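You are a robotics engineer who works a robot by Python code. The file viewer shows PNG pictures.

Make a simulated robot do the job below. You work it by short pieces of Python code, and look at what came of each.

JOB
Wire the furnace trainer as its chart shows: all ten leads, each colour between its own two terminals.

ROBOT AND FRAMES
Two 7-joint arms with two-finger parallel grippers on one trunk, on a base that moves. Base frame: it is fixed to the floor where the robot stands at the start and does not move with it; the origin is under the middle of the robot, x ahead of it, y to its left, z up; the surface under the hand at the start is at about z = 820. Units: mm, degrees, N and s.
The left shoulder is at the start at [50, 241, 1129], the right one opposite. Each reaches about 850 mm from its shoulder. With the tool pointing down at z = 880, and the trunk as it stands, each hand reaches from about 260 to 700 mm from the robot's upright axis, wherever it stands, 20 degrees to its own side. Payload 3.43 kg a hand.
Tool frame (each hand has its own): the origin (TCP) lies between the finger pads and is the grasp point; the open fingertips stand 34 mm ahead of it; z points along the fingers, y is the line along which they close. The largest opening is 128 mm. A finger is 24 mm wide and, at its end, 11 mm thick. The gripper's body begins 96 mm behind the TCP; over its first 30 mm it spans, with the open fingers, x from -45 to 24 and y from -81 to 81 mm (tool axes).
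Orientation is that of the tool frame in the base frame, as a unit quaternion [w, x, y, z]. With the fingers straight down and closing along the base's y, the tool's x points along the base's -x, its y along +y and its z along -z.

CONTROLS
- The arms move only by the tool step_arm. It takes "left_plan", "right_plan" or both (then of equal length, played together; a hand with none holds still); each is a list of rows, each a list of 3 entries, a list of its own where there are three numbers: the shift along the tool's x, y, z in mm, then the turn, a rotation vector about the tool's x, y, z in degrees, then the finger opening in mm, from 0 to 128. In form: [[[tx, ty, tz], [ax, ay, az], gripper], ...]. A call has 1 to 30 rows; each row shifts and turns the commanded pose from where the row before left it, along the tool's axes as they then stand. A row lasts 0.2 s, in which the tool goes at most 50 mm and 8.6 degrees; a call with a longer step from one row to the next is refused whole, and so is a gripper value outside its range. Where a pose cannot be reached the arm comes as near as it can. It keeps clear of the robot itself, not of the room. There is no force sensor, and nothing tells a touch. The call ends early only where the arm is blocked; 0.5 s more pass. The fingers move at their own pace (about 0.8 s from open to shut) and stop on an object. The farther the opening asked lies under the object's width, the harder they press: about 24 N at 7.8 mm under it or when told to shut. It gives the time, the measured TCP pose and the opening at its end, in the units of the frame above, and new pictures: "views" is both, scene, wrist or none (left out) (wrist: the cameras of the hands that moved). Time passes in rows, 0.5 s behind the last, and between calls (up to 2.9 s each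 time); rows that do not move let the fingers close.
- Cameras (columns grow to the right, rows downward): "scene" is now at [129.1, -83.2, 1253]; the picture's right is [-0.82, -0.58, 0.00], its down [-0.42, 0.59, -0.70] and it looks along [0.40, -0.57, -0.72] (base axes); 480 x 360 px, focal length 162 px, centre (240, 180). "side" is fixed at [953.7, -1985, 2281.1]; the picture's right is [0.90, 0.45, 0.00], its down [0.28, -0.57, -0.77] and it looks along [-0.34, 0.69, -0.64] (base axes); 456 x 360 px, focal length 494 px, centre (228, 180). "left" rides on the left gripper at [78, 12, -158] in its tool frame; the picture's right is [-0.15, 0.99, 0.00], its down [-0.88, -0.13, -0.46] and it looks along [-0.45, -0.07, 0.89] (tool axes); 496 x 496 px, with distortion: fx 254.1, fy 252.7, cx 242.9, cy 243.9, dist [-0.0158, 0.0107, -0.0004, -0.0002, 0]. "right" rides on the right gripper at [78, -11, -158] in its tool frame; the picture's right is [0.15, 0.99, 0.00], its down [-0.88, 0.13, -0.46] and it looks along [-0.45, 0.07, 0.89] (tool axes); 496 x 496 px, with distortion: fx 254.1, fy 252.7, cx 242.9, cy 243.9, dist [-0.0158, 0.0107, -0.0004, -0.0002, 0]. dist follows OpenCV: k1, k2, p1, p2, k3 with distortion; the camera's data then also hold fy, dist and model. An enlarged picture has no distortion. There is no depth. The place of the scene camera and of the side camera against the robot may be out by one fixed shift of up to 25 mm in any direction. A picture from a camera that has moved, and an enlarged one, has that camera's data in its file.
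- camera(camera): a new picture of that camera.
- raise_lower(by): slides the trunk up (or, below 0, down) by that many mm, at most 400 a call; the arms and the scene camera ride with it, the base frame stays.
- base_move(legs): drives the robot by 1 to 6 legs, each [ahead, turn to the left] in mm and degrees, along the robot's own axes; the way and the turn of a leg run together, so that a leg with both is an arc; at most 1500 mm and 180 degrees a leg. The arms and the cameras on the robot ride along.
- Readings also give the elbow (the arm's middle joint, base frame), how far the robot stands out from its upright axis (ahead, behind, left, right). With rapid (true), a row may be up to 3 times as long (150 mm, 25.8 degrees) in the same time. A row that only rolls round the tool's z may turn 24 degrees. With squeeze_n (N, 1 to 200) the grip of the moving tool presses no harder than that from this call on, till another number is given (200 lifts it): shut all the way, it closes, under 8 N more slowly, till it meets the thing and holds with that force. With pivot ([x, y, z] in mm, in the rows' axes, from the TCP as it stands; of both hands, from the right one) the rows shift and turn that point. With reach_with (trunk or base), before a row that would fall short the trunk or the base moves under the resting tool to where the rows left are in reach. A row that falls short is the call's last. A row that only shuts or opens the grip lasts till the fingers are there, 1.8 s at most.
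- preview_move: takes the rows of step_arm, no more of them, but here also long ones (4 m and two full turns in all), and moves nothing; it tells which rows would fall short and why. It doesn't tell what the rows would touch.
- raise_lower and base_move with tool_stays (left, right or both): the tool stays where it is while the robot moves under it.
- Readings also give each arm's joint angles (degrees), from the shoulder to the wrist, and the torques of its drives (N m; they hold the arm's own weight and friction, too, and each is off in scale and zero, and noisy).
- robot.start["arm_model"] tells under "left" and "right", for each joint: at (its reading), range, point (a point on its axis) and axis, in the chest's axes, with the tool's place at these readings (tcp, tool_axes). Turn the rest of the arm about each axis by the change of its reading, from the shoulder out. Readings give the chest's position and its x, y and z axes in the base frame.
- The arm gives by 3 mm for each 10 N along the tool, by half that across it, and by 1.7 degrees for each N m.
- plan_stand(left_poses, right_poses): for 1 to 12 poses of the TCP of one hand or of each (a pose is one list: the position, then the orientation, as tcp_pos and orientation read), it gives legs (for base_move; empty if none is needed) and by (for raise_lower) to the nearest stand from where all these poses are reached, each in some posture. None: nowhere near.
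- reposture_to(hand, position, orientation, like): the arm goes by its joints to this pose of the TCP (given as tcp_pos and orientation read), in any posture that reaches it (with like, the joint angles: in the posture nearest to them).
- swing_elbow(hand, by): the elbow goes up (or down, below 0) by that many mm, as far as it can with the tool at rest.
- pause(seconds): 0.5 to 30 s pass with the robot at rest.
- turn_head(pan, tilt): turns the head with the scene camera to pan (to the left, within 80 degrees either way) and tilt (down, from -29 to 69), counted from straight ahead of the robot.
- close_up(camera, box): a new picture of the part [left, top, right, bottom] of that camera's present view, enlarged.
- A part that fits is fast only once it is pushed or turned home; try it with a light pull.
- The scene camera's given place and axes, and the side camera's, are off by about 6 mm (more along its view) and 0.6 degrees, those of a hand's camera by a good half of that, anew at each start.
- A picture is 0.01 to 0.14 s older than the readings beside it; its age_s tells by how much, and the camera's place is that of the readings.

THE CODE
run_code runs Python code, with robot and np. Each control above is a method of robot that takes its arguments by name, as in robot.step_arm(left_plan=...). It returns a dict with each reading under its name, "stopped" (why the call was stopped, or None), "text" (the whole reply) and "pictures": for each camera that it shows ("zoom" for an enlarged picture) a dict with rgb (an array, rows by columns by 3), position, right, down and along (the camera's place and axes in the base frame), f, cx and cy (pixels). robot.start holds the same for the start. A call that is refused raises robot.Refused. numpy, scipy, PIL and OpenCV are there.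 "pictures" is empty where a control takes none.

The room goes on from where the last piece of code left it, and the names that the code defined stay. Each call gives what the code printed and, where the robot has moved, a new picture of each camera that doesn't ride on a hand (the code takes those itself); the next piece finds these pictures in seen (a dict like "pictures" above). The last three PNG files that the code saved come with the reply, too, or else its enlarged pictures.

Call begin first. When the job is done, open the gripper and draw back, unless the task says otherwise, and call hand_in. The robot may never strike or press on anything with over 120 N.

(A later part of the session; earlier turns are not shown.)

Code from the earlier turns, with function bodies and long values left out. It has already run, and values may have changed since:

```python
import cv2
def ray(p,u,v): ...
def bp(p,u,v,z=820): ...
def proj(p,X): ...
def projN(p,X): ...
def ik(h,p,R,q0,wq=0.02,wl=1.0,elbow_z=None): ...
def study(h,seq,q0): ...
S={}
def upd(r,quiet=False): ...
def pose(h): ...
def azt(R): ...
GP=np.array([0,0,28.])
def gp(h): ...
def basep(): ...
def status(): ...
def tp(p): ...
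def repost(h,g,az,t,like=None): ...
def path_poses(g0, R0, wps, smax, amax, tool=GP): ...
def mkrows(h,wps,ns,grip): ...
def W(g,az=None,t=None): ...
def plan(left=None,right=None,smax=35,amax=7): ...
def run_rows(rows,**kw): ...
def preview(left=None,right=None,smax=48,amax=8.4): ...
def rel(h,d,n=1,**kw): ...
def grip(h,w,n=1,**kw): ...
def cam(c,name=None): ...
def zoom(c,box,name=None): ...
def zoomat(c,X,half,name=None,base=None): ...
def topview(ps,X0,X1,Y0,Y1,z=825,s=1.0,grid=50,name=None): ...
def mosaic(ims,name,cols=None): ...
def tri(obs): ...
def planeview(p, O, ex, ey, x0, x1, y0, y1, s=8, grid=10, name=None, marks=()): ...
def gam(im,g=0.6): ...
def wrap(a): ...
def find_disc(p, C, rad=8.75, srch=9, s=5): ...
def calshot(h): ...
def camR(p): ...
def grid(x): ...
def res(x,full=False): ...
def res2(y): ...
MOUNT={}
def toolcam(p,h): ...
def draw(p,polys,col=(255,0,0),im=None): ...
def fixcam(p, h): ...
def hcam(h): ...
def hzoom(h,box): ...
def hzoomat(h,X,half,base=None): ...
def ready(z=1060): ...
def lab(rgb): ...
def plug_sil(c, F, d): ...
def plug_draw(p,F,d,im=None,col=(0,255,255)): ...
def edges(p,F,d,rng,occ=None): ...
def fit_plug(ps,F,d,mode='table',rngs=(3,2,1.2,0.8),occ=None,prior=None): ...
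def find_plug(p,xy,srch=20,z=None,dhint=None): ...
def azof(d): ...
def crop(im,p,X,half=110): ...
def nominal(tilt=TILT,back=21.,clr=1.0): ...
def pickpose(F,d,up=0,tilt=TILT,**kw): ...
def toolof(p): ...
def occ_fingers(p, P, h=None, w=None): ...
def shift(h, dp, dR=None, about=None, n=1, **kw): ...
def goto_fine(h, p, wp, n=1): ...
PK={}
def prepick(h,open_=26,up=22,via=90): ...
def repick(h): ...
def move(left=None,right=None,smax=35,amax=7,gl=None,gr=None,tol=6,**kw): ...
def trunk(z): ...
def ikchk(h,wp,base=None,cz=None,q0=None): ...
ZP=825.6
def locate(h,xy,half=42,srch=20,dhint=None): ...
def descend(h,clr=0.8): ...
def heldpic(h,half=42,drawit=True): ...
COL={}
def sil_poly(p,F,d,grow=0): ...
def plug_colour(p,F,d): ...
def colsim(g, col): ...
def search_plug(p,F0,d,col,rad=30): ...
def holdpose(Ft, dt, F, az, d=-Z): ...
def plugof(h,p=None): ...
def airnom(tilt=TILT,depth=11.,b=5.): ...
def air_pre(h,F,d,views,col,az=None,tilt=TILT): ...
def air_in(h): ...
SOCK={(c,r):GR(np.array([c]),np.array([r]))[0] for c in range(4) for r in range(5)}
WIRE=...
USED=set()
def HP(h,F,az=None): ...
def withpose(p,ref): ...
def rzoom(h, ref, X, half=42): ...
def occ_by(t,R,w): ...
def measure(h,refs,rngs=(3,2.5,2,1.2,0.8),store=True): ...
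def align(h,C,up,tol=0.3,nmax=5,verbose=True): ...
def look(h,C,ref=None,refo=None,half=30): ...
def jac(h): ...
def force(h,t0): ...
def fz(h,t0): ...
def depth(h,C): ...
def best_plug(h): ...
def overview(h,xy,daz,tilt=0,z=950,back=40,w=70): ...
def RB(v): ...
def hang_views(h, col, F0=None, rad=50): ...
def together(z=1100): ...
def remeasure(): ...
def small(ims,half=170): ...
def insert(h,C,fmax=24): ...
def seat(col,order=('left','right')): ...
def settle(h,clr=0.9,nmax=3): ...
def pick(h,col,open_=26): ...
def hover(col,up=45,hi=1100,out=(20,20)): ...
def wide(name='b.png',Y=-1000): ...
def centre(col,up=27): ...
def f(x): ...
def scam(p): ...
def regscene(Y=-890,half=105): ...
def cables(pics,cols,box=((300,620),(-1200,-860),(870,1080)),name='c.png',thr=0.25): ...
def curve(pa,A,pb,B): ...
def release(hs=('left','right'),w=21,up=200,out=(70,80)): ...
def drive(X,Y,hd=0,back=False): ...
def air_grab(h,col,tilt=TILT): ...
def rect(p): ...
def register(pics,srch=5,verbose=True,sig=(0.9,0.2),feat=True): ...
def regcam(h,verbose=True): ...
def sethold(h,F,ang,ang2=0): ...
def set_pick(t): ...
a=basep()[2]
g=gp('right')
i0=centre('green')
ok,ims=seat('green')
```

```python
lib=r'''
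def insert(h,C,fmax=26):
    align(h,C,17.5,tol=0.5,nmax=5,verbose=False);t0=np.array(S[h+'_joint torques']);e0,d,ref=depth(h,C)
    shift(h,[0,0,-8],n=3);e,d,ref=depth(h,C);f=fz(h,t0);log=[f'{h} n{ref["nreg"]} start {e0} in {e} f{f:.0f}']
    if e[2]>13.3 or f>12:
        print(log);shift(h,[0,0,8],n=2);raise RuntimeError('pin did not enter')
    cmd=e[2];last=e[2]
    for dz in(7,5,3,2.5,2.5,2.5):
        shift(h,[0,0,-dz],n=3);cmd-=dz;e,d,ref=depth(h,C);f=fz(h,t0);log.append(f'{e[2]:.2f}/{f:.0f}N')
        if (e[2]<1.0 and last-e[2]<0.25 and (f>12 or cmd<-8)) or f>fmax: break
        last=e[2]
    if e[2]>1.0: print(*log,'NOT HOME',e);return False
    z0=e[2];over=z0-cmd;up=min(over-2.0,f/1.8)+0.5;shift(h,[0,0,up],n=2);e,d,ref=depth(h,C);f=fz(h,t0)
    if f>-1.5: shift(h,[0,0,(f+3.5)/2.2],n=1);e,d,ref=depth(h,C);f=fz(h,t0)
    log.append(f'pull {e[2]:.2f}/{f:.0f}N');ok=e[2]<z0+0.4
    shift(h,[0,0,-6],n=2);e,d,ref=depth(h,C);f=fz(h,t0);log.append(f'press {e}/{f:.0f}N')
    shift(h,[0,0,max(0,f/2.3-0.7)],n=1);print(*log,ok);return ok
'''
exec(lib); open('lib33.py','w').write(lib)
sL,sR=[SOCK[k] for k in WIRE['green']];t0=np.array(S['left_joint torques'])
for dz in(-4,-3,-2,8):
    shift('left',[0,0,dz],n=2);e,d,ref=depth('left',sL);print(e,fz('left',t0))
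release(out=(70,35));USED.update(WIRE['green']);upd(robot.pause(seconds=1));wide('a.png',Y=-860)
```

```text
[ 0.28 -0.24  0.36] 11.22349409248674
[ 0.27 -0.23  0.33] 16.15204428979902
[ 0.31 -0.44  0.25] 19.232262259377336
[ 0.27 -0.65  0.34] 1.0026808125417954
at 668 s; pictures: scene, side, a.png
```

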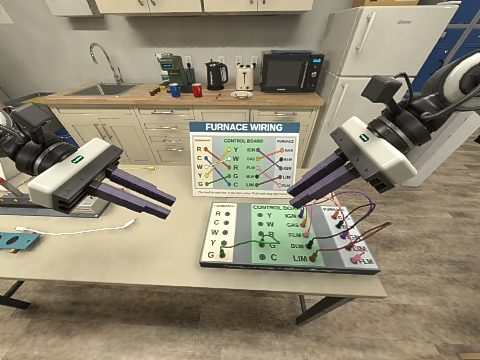

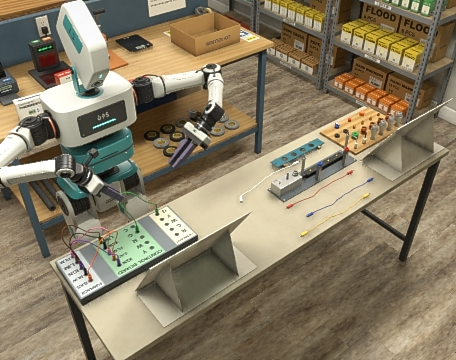

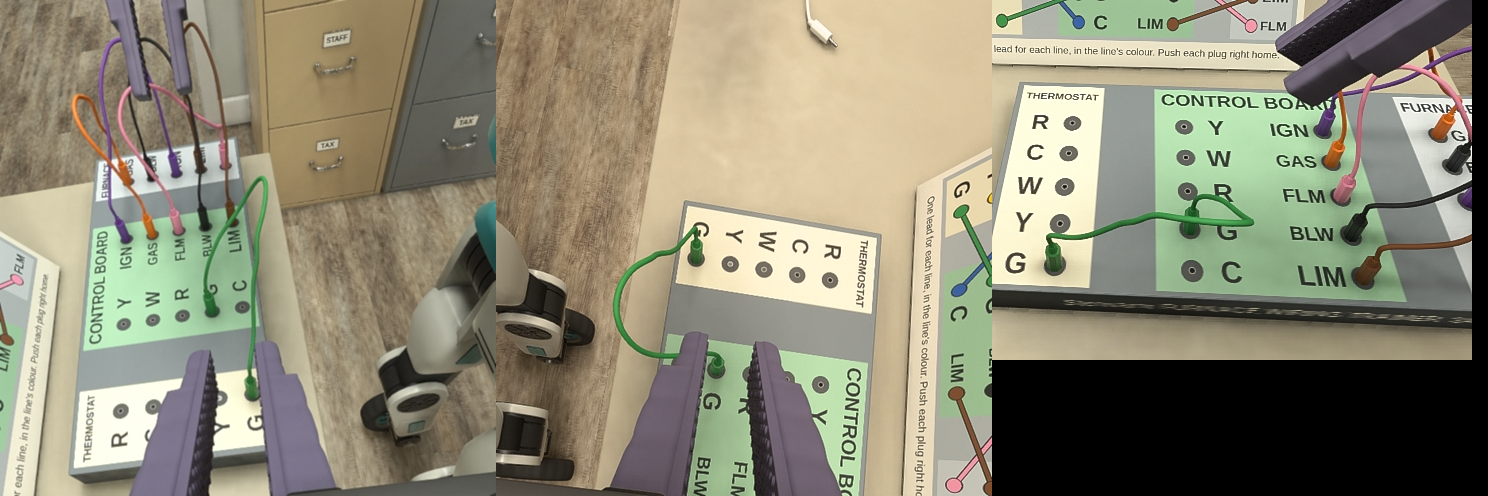

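```python
set_pick(45.)
q0=[100,40,-110,90,-100,60,-120]
for b in[(0,-620,0),(0,-520,-10),(-40,-520,-20),(0,-420,0),(-40,-440,-15)]:
    for wp in[W((485,-360,834),135,-45),W((510,-385,950),135,0)]:
        q,e,el=ikchk('left',wp,b,1200,q0);print('white',b,q.round(0),round(e,1),el.round(0))
print()
for nm,xy in(('yellow',(797,-287)),('blue',(730,-185)),('red',(641,-220))):
    for b in[(80,-300,-45),(80,-150,-45),(60,-100,-60),(60,0,-70),(40,100,-90)]:
        q,e,el=ikchk('left',W((*xy,834),90,-45),b,1150,q0);print(nm,b,q.round(0),round(e,1),el.round(0))
```

```text
white (0, -620, 0) [ 106.   69. -147.  111. -110.    4. -172.] 8.2 [ 173.  -94. 1218.]
white (0, -620, 0) [  93.   44.  -91.   94.  -90.   90. -172.] 20.8 [ 288. -179. 1210.]
white (0, -520, -10) [  55.   80.  -91.  124. -145.   23. -143.] 0.0 [ 204.   -5. 1157.]
white (0, -520, -10) [  91.   45.  -89.   98.  -89.   92. -162.] 0.0 [ 355. -127. 1205.]
white (-40, -520, -20) [  88.   90. -127.  122. -150.   17. -135.] 0.1 [ 208.  -24. 1187.]
white (-40, -520, -20) [  91.   58.  -89.   99.  -89.   92. -164.] 0.0 [ 345. -134. 1205.]
white (0, -420, 0) [  52.   49.  -82.  116. -145.   43. -145.] 0.0 [ 226.   40. 1067.]
white (0, -420, 0) [  91.   13.  -89.   76.  -89.   91. -162.] 0.0 [ 356. -127. 1206.]
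white (-40, -440, -15) [  32.   68.  -62.  121. -145.   37. -145.] 0.0 [ 220.   31. 1094.]
white (-40, -440, -15) [  92.   37.  -90.   87.  -89.   91. -160.] 0.0 [ 365. -122. 1207.]

yellow (80, -300, -45) [  90.   64. -147.   40. -164.  -69. -114.] 51.4 [ 582.  -72. 1132.]
yellow (80, -150, -45) [  97.   54. -147.   56. -164.  -46. -106.] 36.7 [ 594.   24. 1157.]
yellow (60, -100, -60) [ 113.   84. -147.   95. -112.    8. -172.] 108.1 [ 582.   92. 1151.]
yellow (60, 0, -70) [ 116.   88. -147.   92. -108.   12. -172.] 95.7 [ 604.  116. 1144.]
yellow (40, 100, -90) [ -24.  104.  -44.   58. -144.  -43. -106.] 0.0 [ 585.   11. 1202.]
blue (80, -300, -45) [ -33.  118.  -41.   80. -144.  -58. -138.] 0.0 [ 544.  -28. 1255.]
blue (80, -150, -45) [ 111.   85. -147.  108. -121.    8. -172.] 111.0 [ 532.  175. 1147.]
blue (60, -100, -60) [ -18.  116.  -45.   91. -144.  -39. -129.] 0.0 [ 567.   75. 1262.]
blue (60, 0, -70) [  -6.  114.  -54.   94. -144.  -32. -126.] 0.0 [ 584.  113. 1259.]
blue (40, 100, -90) [  29.  116.  -94.   87. -144.  -35. -122.] 0.0 [ 569.  108. 1252.]
red (80, -300, -45) [ -13.  121.  -54.  106. -144.  -42. -146.] 0.0 [ 511.   -3. 1290.]
red (80, -150, -45) [ -32.  120.  -18.  111. -144.  -20. -133.] 0.0 [ 545.  109. 1267.]
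red (60, -100, -60) [  -0.  115.  -53.  113. -144.  -20. -134.] 0.0 [ 549.  110. 1268.]
red (60, 0, -70) [  11.  113.  -60.  114. -144.  -11. -130.] 0.0 [ 575.  144. 1254.]
red (40, 100, -90) [  39.  120.  -93.  108. -144.  -15. -127.] 0.0 [ 560.  137. 1255.]
at 668 s; pictures: none, as the robot has not moved
```

```python
ready(1140);drive(0,-430,0);trunk(1200)
move(right=W(RB((380,-260,1110)),90,30))
move(left=[W((450,-330,1030),200,0),W((500,-375,950),160,-8)],gl=70)
p=hcam('left');X=bp(scam(cam('scene')),0,0) if False else None
i1=locate('left',(487,-360),srch=25);F,d=PK['left'];preview(left=[pickpose(F,d,90),pickpose(F,d,0)])
mosaic([p,i1],'a.png');status()
```

```text
base [  -9.06 -423.29   -1.  ]
left plug [ 489.57 -361.66  825.6 ] az -36.7 fit 0.95
every row is in reach
left gp [ 500.84 -374.57  948.96] az/tilt/roll [159.85  -7.77   0.13] grip 70.2 q [  99.   22. -100.   91.  -88.   78. -131.] elb [ 337.  -93. 1241.]
right gp [ 365.51 -690.37 1110.93] az/tilt/roll [90.2  29.89  0.14] grip 20.8 q [102.  76. -77. 109. -54.  94. -50.] elb [ 127. -965. 1225.]
base [  -9.06 -423.29   -1.  ] chest z 1198.2 t 686.7
at 687 s; pictures: scene, side, a.png
```

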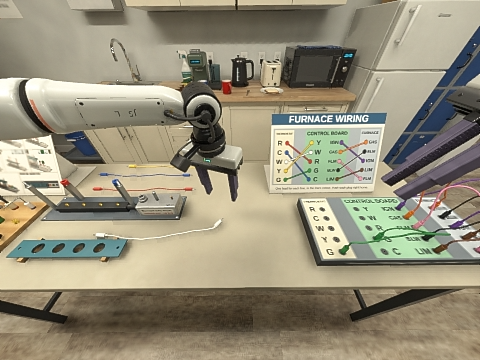

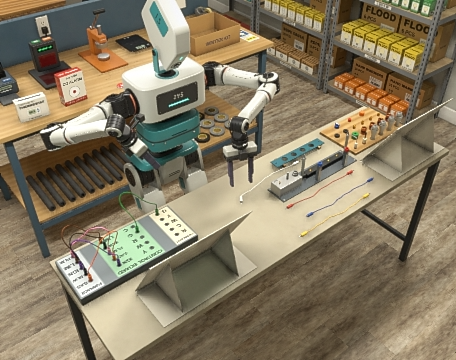

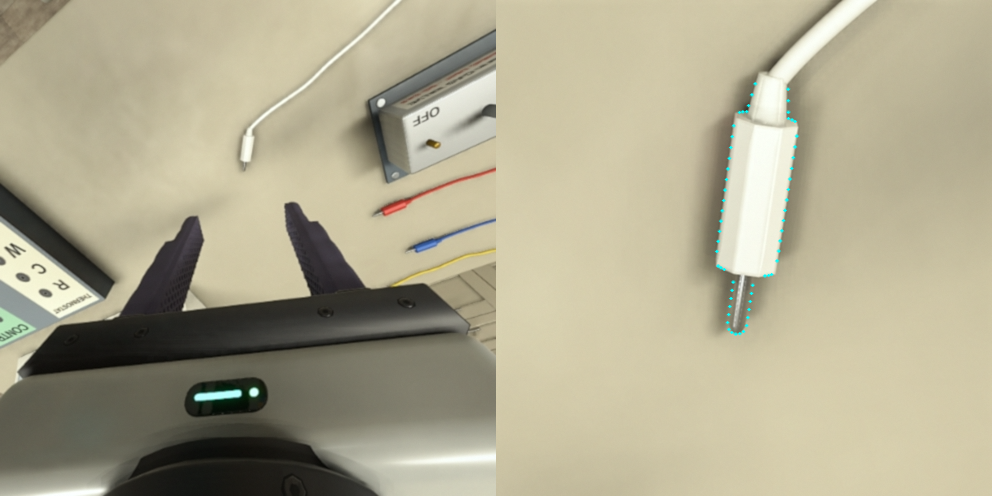

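```python
ims=pick('left','white');mosaic(small(ims),'a.png');status();print(COL['white'])
```

```text
left refit: along -1.81 across 0.6 daz -0.05 fit 0.9
left plug estimate [ 489.65 -361.08  824.8 ]
corner z 820.9963212087004 plug in tool [-6.51  0.46 47.17] nominal [-6.93  0.   46.14]
  plug in tool [-7.47  0.28 46.21] move needed [ 0.51 -0.03  0.44] corner z 821.0 fit 0.99
width 11.0
left gp [ 475.85 -349.84  833.35] az/tilt/roll [143.17 -45.14   0.17] grip 11.0 q [  73.   48. -108.  120. -162.   43. -111.] elb [ 257.   32. 1134.]
right gp [ 365.56 -690.46 1110.83] az/tilt/roll [90.2  29.89  0.14] grip 20.8 q [104.  76. -80. 109. -54.  93. -50.] elb [ 125. -962. 1228.]
base [  -9.06 -423.29   -1.  ] chest z 1203.0 t 690.6
[97.69 -2.78  5.98]
at 691 s; pictures: scene, side, a.png
```

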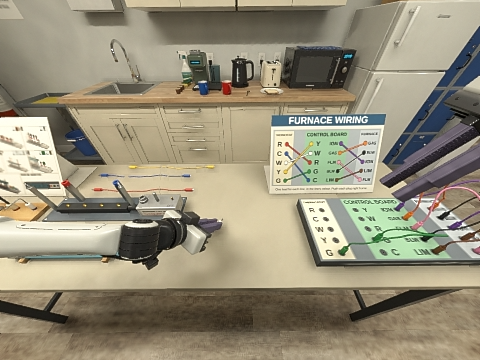

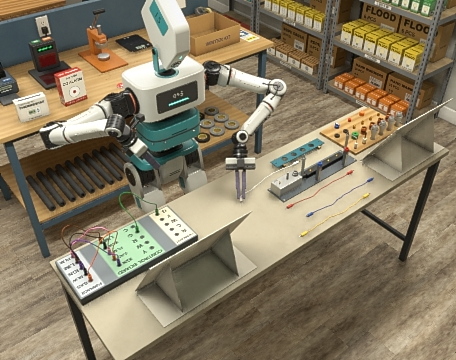

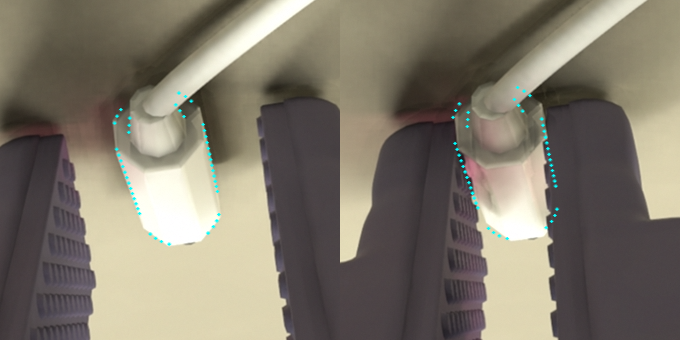

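```python
g=gp('left')
move(left=[W(g+[0,0,35],143,-45),W((465,-345,960),150,-35),W((460,-345,1100),158,-20)],smax=16)
trunk(1222)
move(left=[W((455,-340,1230),165,-10)],smax=14)
z1=zoomat('scene',(450,-250,900),90)
move(left=[W((445,-345,1265),215,18),W(RB((430,70,1300)),-91,45)],smax=16)
upd(robot.pause(seconds=4))
ims=hang_views('right','white');mosaic([z1]+ims,'a.png');status()
```

```text
scores 0.17313501 0.19966727 miss [0.58 0.58] F [ 419.51 -387.57  941.98] d [ 0.02 -0.01 -1.  ] fit 0.77 off [ -0.16  34.68 -44.38]
left gp [ 420.73 -361.7  1299.51] az/tilt/roll [-91.42  45.04   0.11] grip 10.9 q [ 132.   45. -101.   90.  -30.   76.  -42.] elb [ 224.   20. 1378.]
right gp [ 360.47 -491.34 1024.05] az/tilt/roll [89.22 54.78  0.37] grip 60.0 q [ 75.  66. -82. 123. -60.  45. -51.] elb [ 172. -945. 1192.]
base [  -9.06 -423.29   -1.  ] chest z 1224.9 t 715.0
at 715 s; pictures: scene, side, a.png
```

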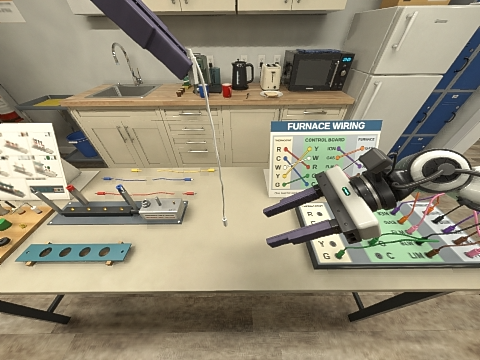

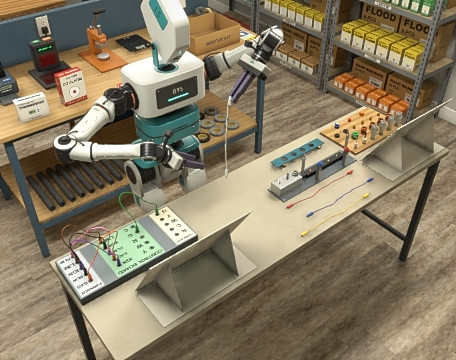

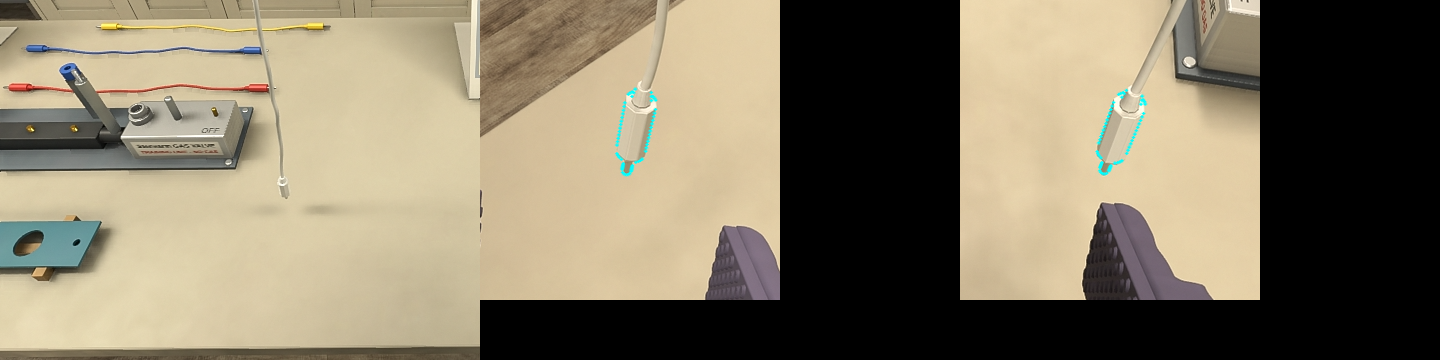

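```python
F,d,vs,_,_=PK['rightV'];COL['white']=plug_colour(vs[1][0],F,d);print(COL['white'])
i0=heldpic('left')[0];zs=zoomat('scene',plugof('left')[0]+[0,0,-25],45)
ims=hang_views('right','white',F0=F,rad=12);mosaic([i0,zs]+ims,'a.png')
```

```text
[81.62  0.23 14.7 ]
scores 0.3117262 0.21277846 miss [1.85 1.85] F [ 420.15 -391.32  951.89] d [-0.03 -0.01 -1.  ] fit 0.75 off [ 0.64 -3.75  9.91]
at 720 s; pictures: scene, side, a.png
```

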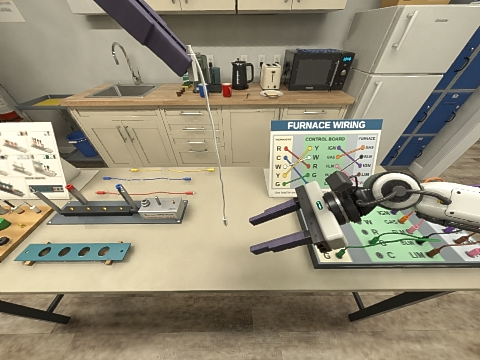

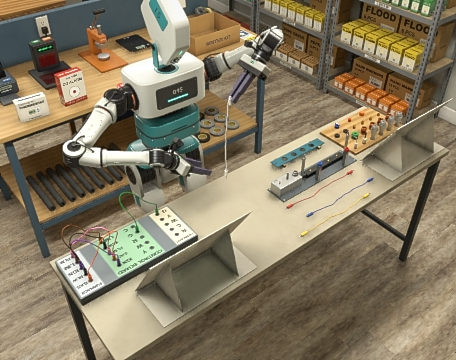

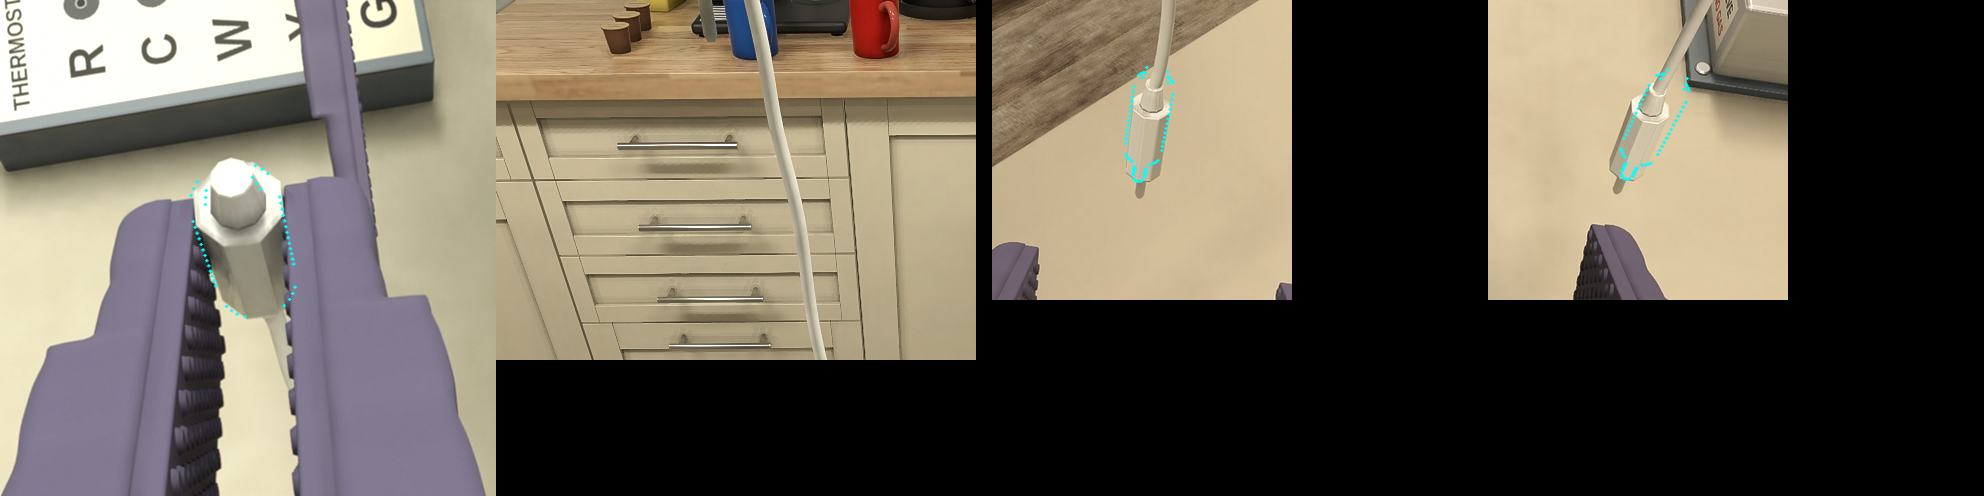

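```python
zs=zoom('scene',[160,25,240,85])
pr=hcam('right');X=plugof('left')[0]+[0,0,25];print(proj(pr,X))
sd=cam('side');z2=zoomat('side',X,38,base=sd)
mosaic([zs,z2],'a.png')
```

```text
[-8919.35 22074.55]
at 720 s; pictures: a.png
```

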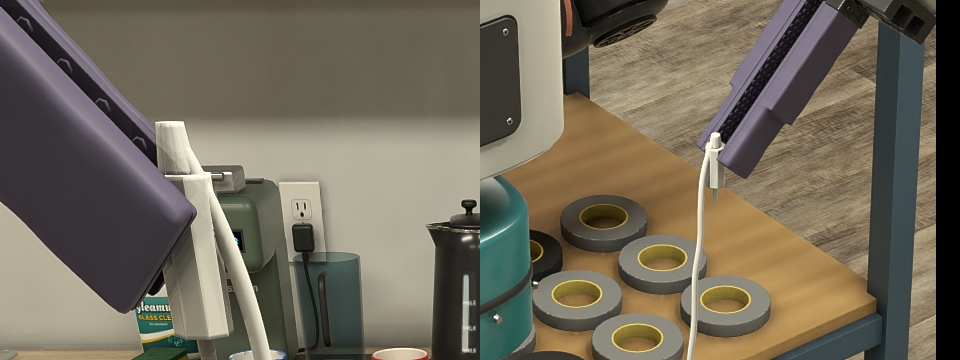

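```python
lib=r'''
_sp=search_plug if 'search_plug_col' not in globals() else search_plug_col
search_plug_col=_sp
def search_edges(p,F0,d,rad):
    L=cv2.GaussianBlur(lab(p['rgb']),(0,0),1.3);gx=cv2.Sobel(L,-1,1,0)/8;gy=cv2.Sobel(L,-1,0,1)/8
    P,N,K=plug_sil(p['position'],F0,d);u,v=projN(p,P);u2,v2=projN(p,P+N*0.5);n=np.c_[u2-u,v2-v];n/=np.linalg.norm(n,axis=1)[:,None]
    c=proj(p,F0);dist=(F0-p['position'])@p['along'];k=int(rad*p['f']/dist);o=np.arange(-k,k+1);ox,oy=np.meshgrid(o,o);sc=np.zeros(ox.shape);H,W_=L.shape[:2]
    w=np.where(K==0,0.6,1.)
    for a,b,nn,ww in zip(u,v,n,w):
        i=np.clip(np.round(b+oy).astype(int),0,H-1);j=np.clip(np.round(a+ox).astype(int),0,W_-1)
        sc+=ww*np.minimum(np.linalg.norm(gx[i,j]*nn[0]+gy[i,j]*nn[1],axis=2),2.0)/2
    sc/=w.sum();sc[np.hypot(ox,oy)>k]=0;i,j=np.unravel_index(sc.argmax(),sc.shape);o_,w_=ray(p,c[0]+ox[i,j],c[1]+oy[i,j])
    return o_+w_*dist/(w_@p['along']),d,sc[i,j]
def search_plug(p,F0,d,col,rad=30):
    if col[0]>75 and np.hypot(col[1],col[2])<20: return search_edges(p,F0,d,rad)
    return search_plug_col(p,F0,d,col,rad)
'''
exec(lib); open('lib34.py','w').write(lib)
move(left=W(gp('left')+[0,0,35]));upd(robot.pause(seconds=2))
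ims=hang_views('right','white',F0=np.array([419.5,-387.6,977]),rad=12);mosaic(ims,'a.png')
```

```text
scores 0.9275530704323945 0.9020140204996226 miss [0.45 0.45] F [ 418.82 -388.81  974.67] d [ 0.02 -0.02 -1.  ] fit 0.83 off [-0.68 -1.21 -2.33]
at 728 s; pictures: scene, side, a.png
```

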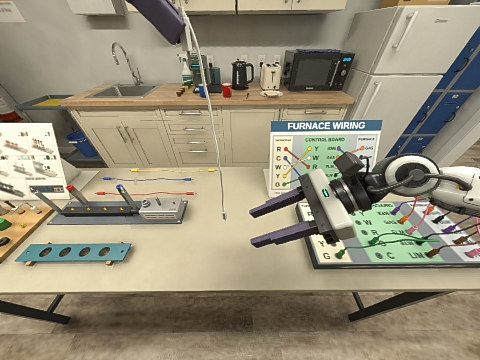

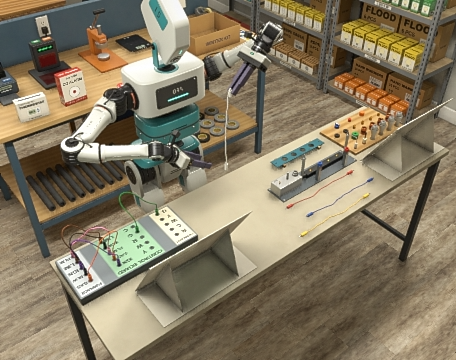

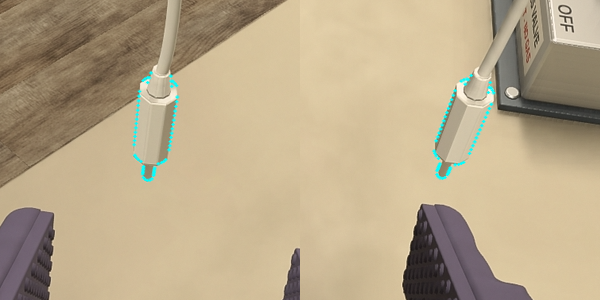

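```python
i0=air_grab('right','white',tilt=55.)
together(1110);z1=zoomat('scene',RB((410,0,1170)),75)
a=basep()[2]
move(left=HP('left',RB((410,40,1010)),-90+a),right=HP('right',RB((410,-50,1235)),90+a),smax=15);upd(robot.pause(seconds=2))
z2=zoomat('scene',RB((410,0,1130)),110)
mosaic([i0[1],z1,z2],'a.png')
```

```text
right air plug [ 418.82 -388.84  974.79] was [ 418.82 -388.81  974.67] miss [0.09 0.22 0.22] score 0.87 0.9
width 10.8
at 738 s; pictures: scene, side, a.png
```

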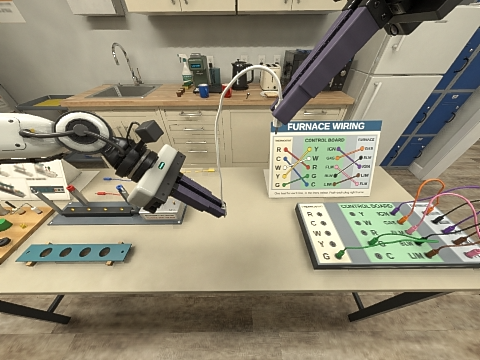

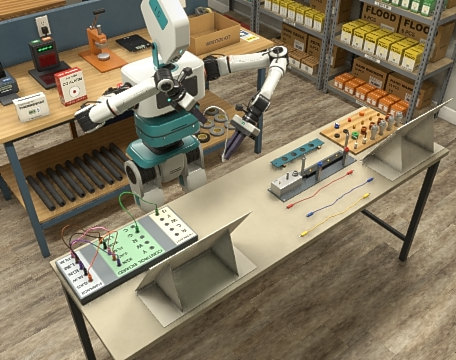

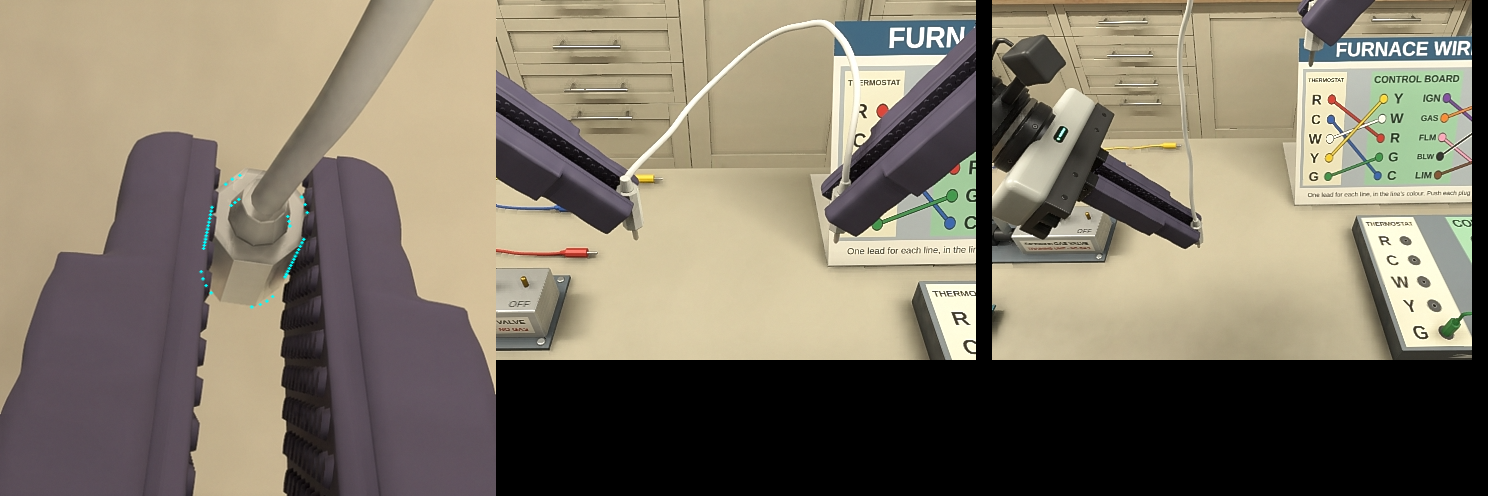

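```python
move(left=HP('left',RB((410,65,1110)),-90+a),right=HP('right',RB((410,-65,1110)),90+a),smax=20)
drive(10,-770,0)
ims=hover('white',up=48,out=(8,0));mosaic(small(ims),'a.png');wide('b.png',Y=-840);status()
```

```text
base [  10.58 -776.81   -0.6 ]
 reg left n 64 corr [-0.82  0.32  0.37 -0.09 -0.02 -0.04] rms 0.04
 reg right n 42 corr [-0.6  -0.52 -0.51  0.04 -0.02  0.03] rms 0.03
left in hand [-7.46  0.32 46.18] angle [45.42  0.06] change [-0.32  0.01  0.02] fit 0.91
right in hand [-8.81 -0.16 43.18] angle [35.83 -0.19] change [-0.16  0.22 -0.69] fit 0.94
left gp [ 436.96 -693.43  930.08] az/tilt/roll [-90.05  44.93  -0.11] grip 10.9 q [  93.   55. -116.  108.  -52.   37.  -65.] elb [ 256. -296. 1236.]
right gp [ 473.58 -821.3   926.57] az/tilt/roll [90.13 35.03 -0.14] grip 10.8 q [ 80.  41. -94.  98. -76.  53. -42.] elb [  298. -1213.  1190.]
base [  10.68 -776.77   -0.6 ] chest z 1233.0 t 755.3
at 755 s; pictures: scene, side, a.png, b.png
```

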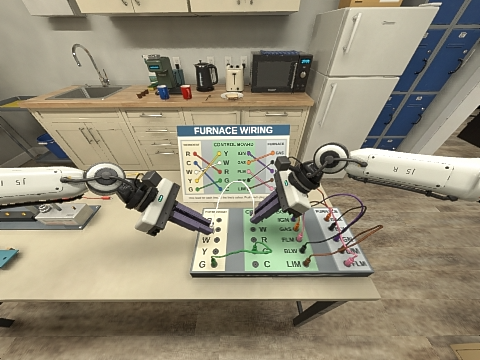

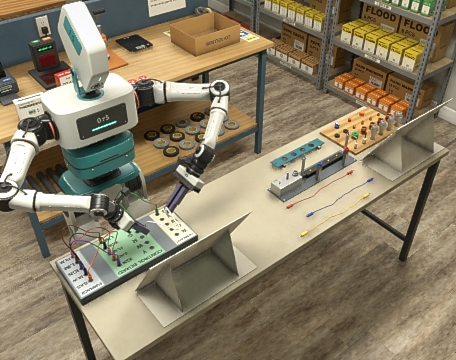

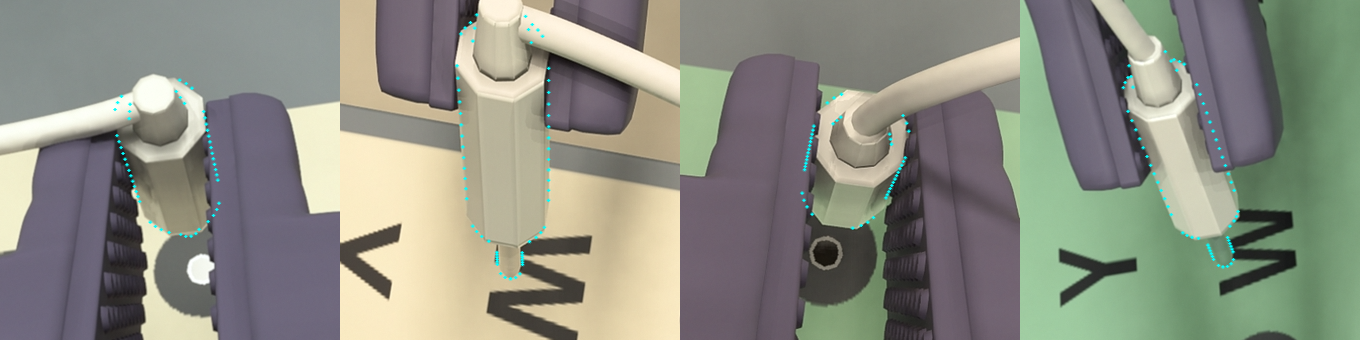

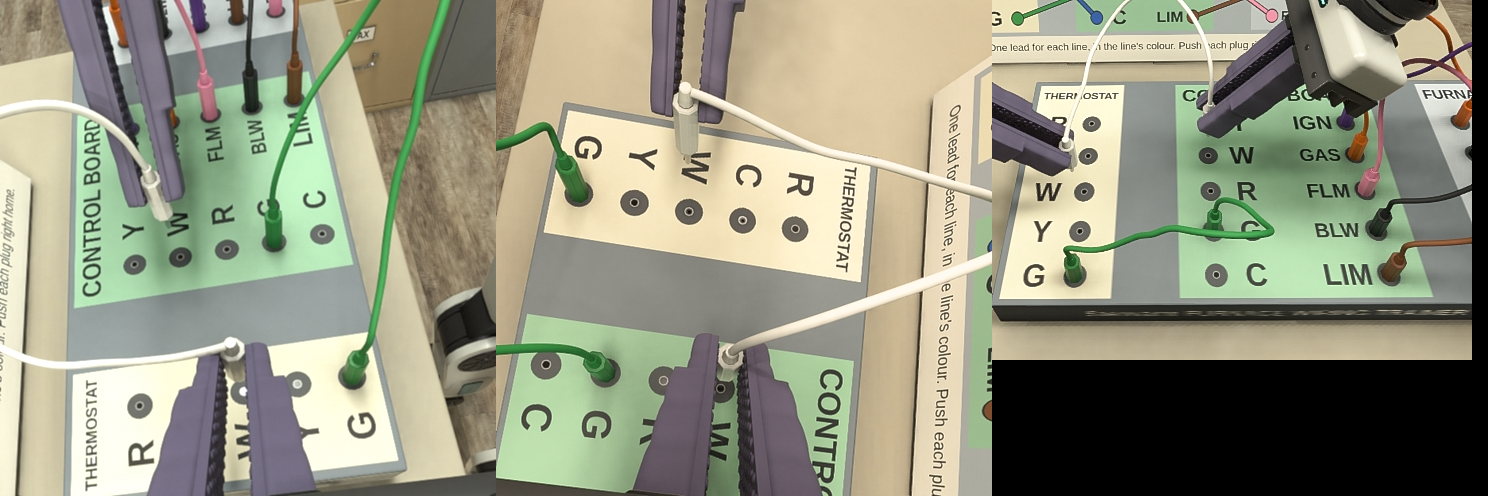

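```python
move(left=[HP('left',(430,-690,1090)),HP('left',(410,-560,1120)),HP('left',(400,-460,1180))],right=[HP('right',(450,-820,1090)),HP('right',(420,-680,1090)),HP('right',(390,-560,960))],smax=20)
move(left=HP('left',(400,-470,1190)),right=HP('right',(385,-505,860)),smax=15)
grip('right',50);g=gp('right');move(right=[W(g+[0,-50,20]),W((390,-640,1100))],smax=18)
move(right=W(RB((380,-140,1140)),90,25))
move(left=[W((440,-460,1140),240,20),W((540,-450,1050),205,-10),W((640,-440,940),180,-35),W((700,-440,860),180,-45),W((715,-440,836),180,-45)],smax=14)
z=zoomat('scene',(520,-450,830),110);mosaic([z,heldpic('left')[0]],'a.png');status()
```

```text
left gp [ 717.14 -439.31  837.03] az/tilt/roll [-179.7   -45.07   -0.14] grip 10.9 q [  78.   46. -108.   72. -136.   28. -117.] elb [ 292. -329. 1166.]
right gp [ 390.11 -922.84 1141.61] az/tilt/roll [89.6  24.91 -0.52] grip 50.3 q [109.  57. -82. 113. -58.  86. -29.] elb [  230. -1270.  1286.]
base [  10.68 -776.77   -0.6 ] chest z 1220.9 t 779.4
at 779 s; pictures: scene, side, a.png
```

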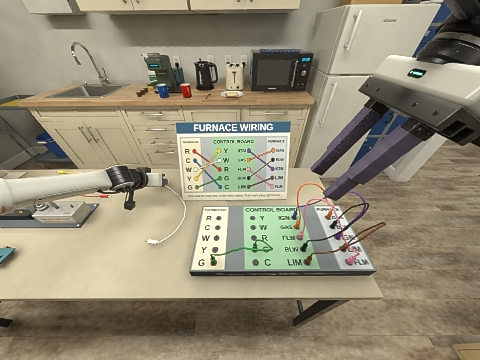

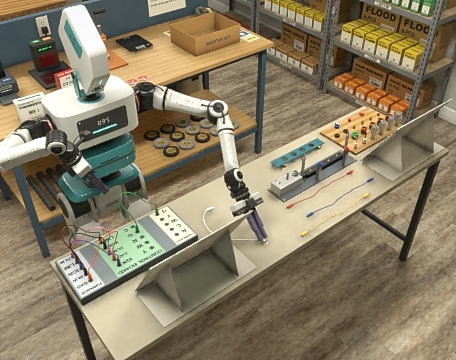

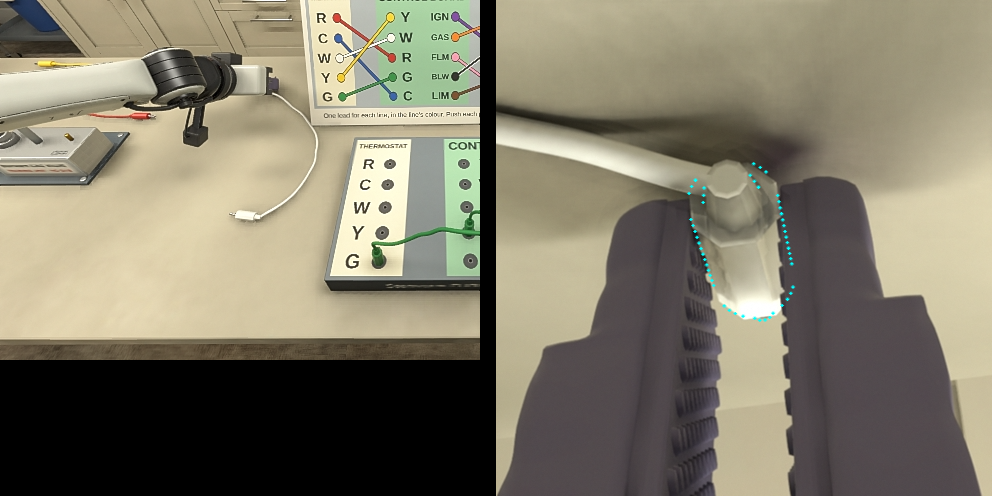

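```python
shift('left',[0,0,-2.5]);grip('left',30);g=gp('left')
move(left=[W(g+[-5,0,50]),W((560,-450,1060),200,-10),W(RB((380,160,1140)),-90,20)])
ready(1140)
for nm,xy,b in(('blue',(735,205),(40,-300,-45)),('yellow',(797,105),(50,-330,-50))):
    q=[100,40,-110,90,-90,70,-30]
    for wp in[W((xy[0]-60,xy[1]-60,1020),-90,-20),W((*xy,950),-90,-20),W((*xy,834),-90,-45)]:
        q,e,el=ikchk('left',wp,b,1170,q);print(nm,q.round(0),round(e,1),el.round(0))
drive(40,-300,-45);status()
```

```text
blue [ 52. 118. -57.  80. -93.  95. -78.] 0.0 [ 378.  102. 1257.]
blue [ 49. 103. -62.  53. -96.  85. -92.] 0.0 [ 437.   76. 1213.]
blue [  38.   92.  -73.   62. -116.   76.  -61.] 0.0 [ 473.   47. 1165.]
yellow [ 42. 115. -50.  75. -90.  95. -74.] 0.0 [ 444.   24. 1264.]
yellow [ 38.  99. -48.  46. -99.  88. -90.] 0.0 [ 497.   -8. 1204.]
yellow [  30.   85.  -57.   52. -120.   82.  -65.] 0.0 [ 523.  -40. 1137.]
base [  34.79 -300.11  -44.3 ]
left gp [ 409.11 -465.83 1139.38] az/tilt/roll [-134.15   19.94   -0.2 ] grip 29.7 q [122.  53. -97. 113. -55.  82. -29.] elb [ 525. -112. 1327.]
right gp [ 212.07 -665.09 1139.27] az/tilt/roll [46.13 19.86  0.31] grip 50.3 q [111.  53. -83. 113. -60.  88. -25.] elb [-126. -810. 1294.]
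base [  34.79 -300.11  -44.3 ] chest z 1220.8 t 799.1
at 799 s; pictures: scene, side
```

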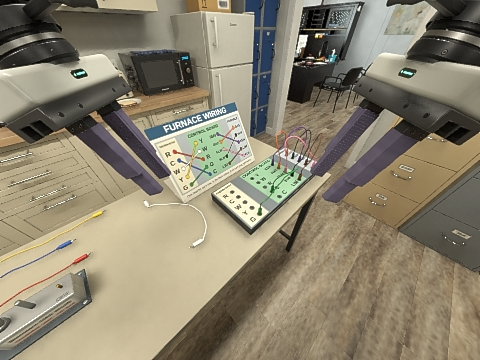

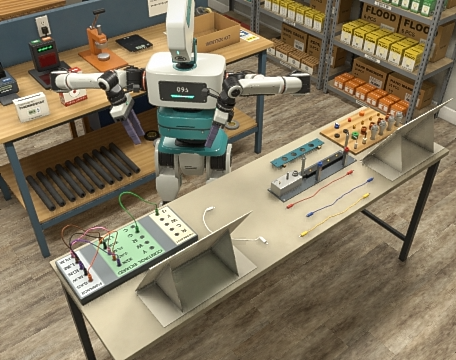

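```python
upd(robot.turn_head(pan=50,tilt=35));trunk(1180)
wps=[W((540,-260,1080),-110,0),W((660,-20,1040),-95,-20),W((725,150,990),-90,-25)]
preview(left=wps)
move(left=wps,gl=70)
p=hcam('left');ps=scam(cam('scene'));topview([p],520,840,-100,330,z=ZP,s=2,grid=50,name='b.png');mosaic([p],'a.png');status()
```

```text
left hand would fall short: row 8, 9, 10, 11, 12, 13, 14, 15, 16, 17 (row 8: joint 1, 6 at its end (1 is at the shoulder); short by 16.0 mm and 2.0 degrees; another posture of the arm reaches the last pose; with reach_with the robot looks for a place from which the rows are in reach)
left gp [ 572.15 -197.73 1068.23] az/tilt/roll [-106.11   -5.52    0.51] grip 69.7 q [ 169.   84. -143.  114.  -76.  115.  -34.] elb [ 472.   44. 1217.]
right gp [ 211.35 -665.71 1099.43] az/tilt/roll [46.27 19.66  0.18] grip 50.3 q [111.  53. -83. 113. -60.  89. -25.] elb [-125. -810. 1253.]
base [  34.79 -300.11  -44.3 ] chest z 1179.1 t 804.9
Traceback (most recent call last):
  File "code90", line 5, in <module>
    move(left=wps,gl=70)
    ~~~~^^^^^^^^^^^^^^^^
RuntimeError: left short by 380.3 mm 25.2 deg: t: 804.9
left_tcp_pos: [433.4, -423.2, 1096.1]
left_orientation: [0.042, -0.413, 0.909, 0.024]
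left_grip_width: 69.7
left_joint angles: [168.9, 84.0, -143.3, 114.1, -76.1, 115.4, -33.5]
left_joint torques: [7.5, -7.57, 8.86, -1.14, 0.01, 0.18, 0.04]
left_elbow: [446.8, -159.8, 1217.0]
left hand out
at 805 s; pictures: scene, side
```

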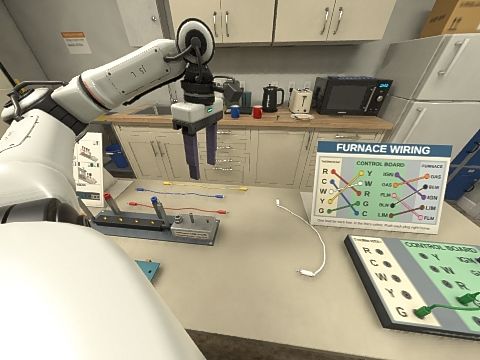

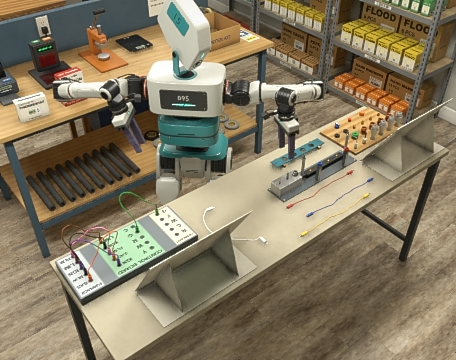

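```python
wp=W((640,0,1050),-90,-15);q,e,el=ikchk('left',wp,q0=[52,118,-57,80,-93,95,-78]);print(q,e,el)
r=repost('left',(640,0,1050),-90,-15,like=q);status()
wps=[W((725,150,990),-90,-25)]
r=preview(left=wps+[W((735,200,900),-90,-45),W((735,205,834),-90,-45)])
```

```text
[ 33.55 121.15 -37.46  97.95 -77.21  95.09 -57.08] 0.00046365158462010985 [ 378.96   80.62 1312.77]
left gp [ 640.66   -0.44 1049.44] az/tilt/roll [-90.09 -14.85   0.23] grip 69.7 q [ 33. 121. -38.  98. -77.  94. -57.] elb [ 380.   82. 1316.]
right gp [ 211.17 -663.88 1098.13] az/tilt/roll [46.14 19.64  0.27] grip 50.3 q [110.  53. -82. 114. -60.  89. -25.] elb [-125. -810. 1253.]
base [  34.7  -300.16  -44.3 ] chest z 1181.5 t 809.8
every row is in reach
at 810 s; pictures: scene, side
```

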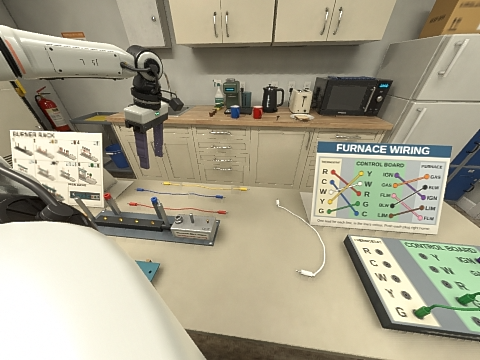

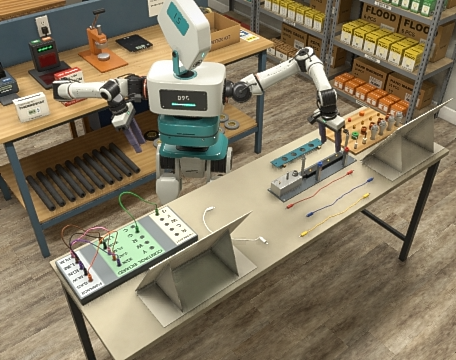

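```python
pa=hcam('left')
move(left=W((728,170,970),-90,-20))
p=hcam('left');mosaic([pa,p],'a.png')
i1=locate('left',(735,210),srch=25);F,d=PK['left'];mosaic(small([i1]),'b.png')
g,R=pickpose(F,d,0);t=g-R@GP;print('camera at',t+R@MOUNT['left'][0],'body corners',[(t+R@np.array(c)).round(0) for c in[(24,81,-96),(24,-81,-96)]])
```

```text
left plug [740.91 210.14 825.6 ] az 88.6 fit 0.98
camera at [722.82  -0.36 913.57] body corners [array([657.,  90., 904.]), array([819.,  86., 904.])]
at 812 s; pictures: scene, side, a.png, b.png
```

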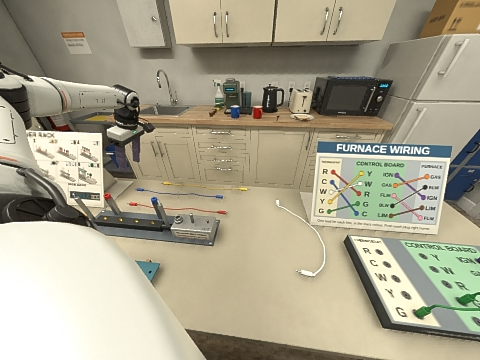

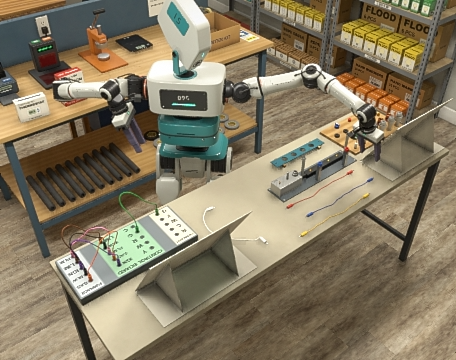

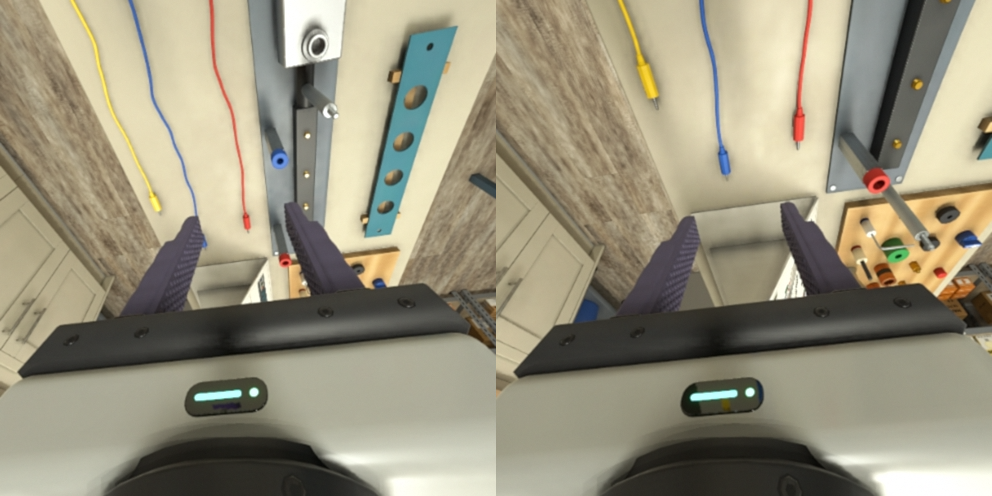

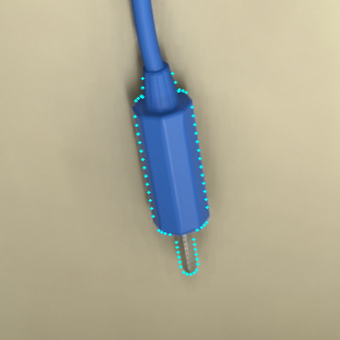

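```python
print('red post',*tri([(pa,(285,260)),(p,(877-496,181))]))
ps=scam(cam('scene'));print('blue post',*tri([(pa,(280,159)),(ps,(155,200))]),'grey post',*tri([(pa,(332,111)),(ps,(160,203))]))
ims=pick('left','blue');mosaic(small(ims),'a.png');status()
```

```text
red post [589.8  186.99 917.79] [0.58 0.58]
blue post [591.9    2.01 920.79] [4. 4.] grey post [544.9  -52.36 955.24] [3.27 3.27]
left refit: along 0.59 across -0.82 daz -0.13 fit 0.92
left plug estimate [741.71 210.23 825.85]
corner z 821.5721504694834 plug in tool [-7.36 -1.34 47.41] nominal [-6.93  0.   46.14]
  plug in tool [-7.36 -0.19 47.41] move needed [ 0.22  1.2  -0.48] corner z 821.6 fit 0.91
width 11.4
left gp [739.12 192.08 834.35] az/tilt/roll [-91.11 -45.14  -0.03] grip 11.4 q [  12.   87.  -43.   61. -122.   78.  -62.] elb [ 470.   45. 1156.]
right gp [ 211.19 -663.7  1098.23] az/tilt/roll [46.15 19.66  0.16] grip 50.3 q [110.  53. -82. 114. -60.  89. -25.] elb [-125. -810. 1253.]
base [  34.79 -300.11  -44.3 ] chest z 1181.5 t 815.5
at 816 s; pictures: scene, side, a.png
```

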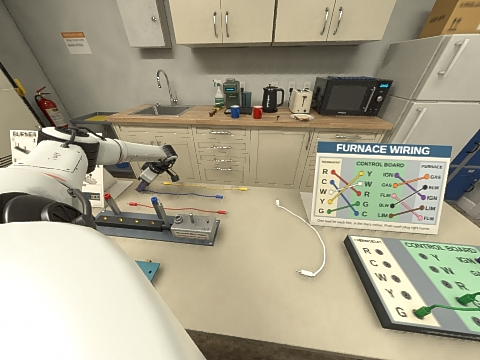

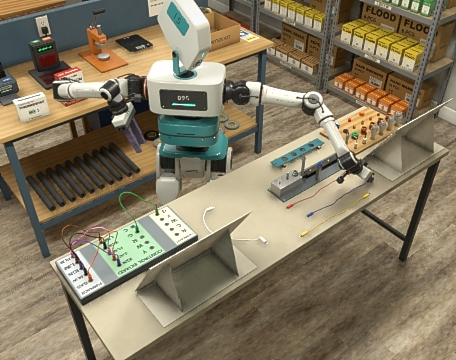

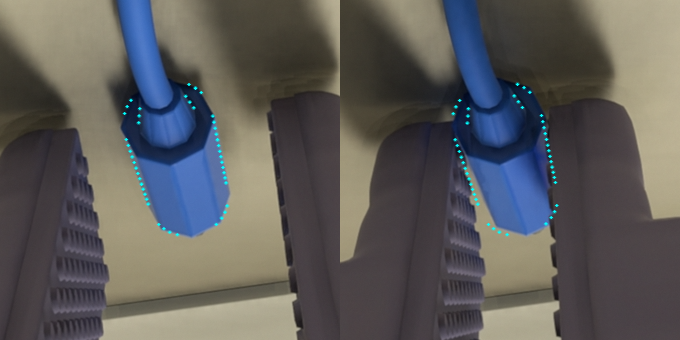

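```python
g=gp('left')
move(left=[W(g+[0,0,35],-91,-45),W((725,130,950),-91,-35),W((705,20,1050),-92,-10)],smax=18)
trunk(1222)
wps=[W((690,-110,1200),-95,25),W((670,-170,1305),-100,45)]
preview(left=wps+[W((640,-290,1305),-112,45),W(RB((420,70,1305)),-134,45)])
```

```text
every row is in reach
at 822 s; pictures: scene, side
```

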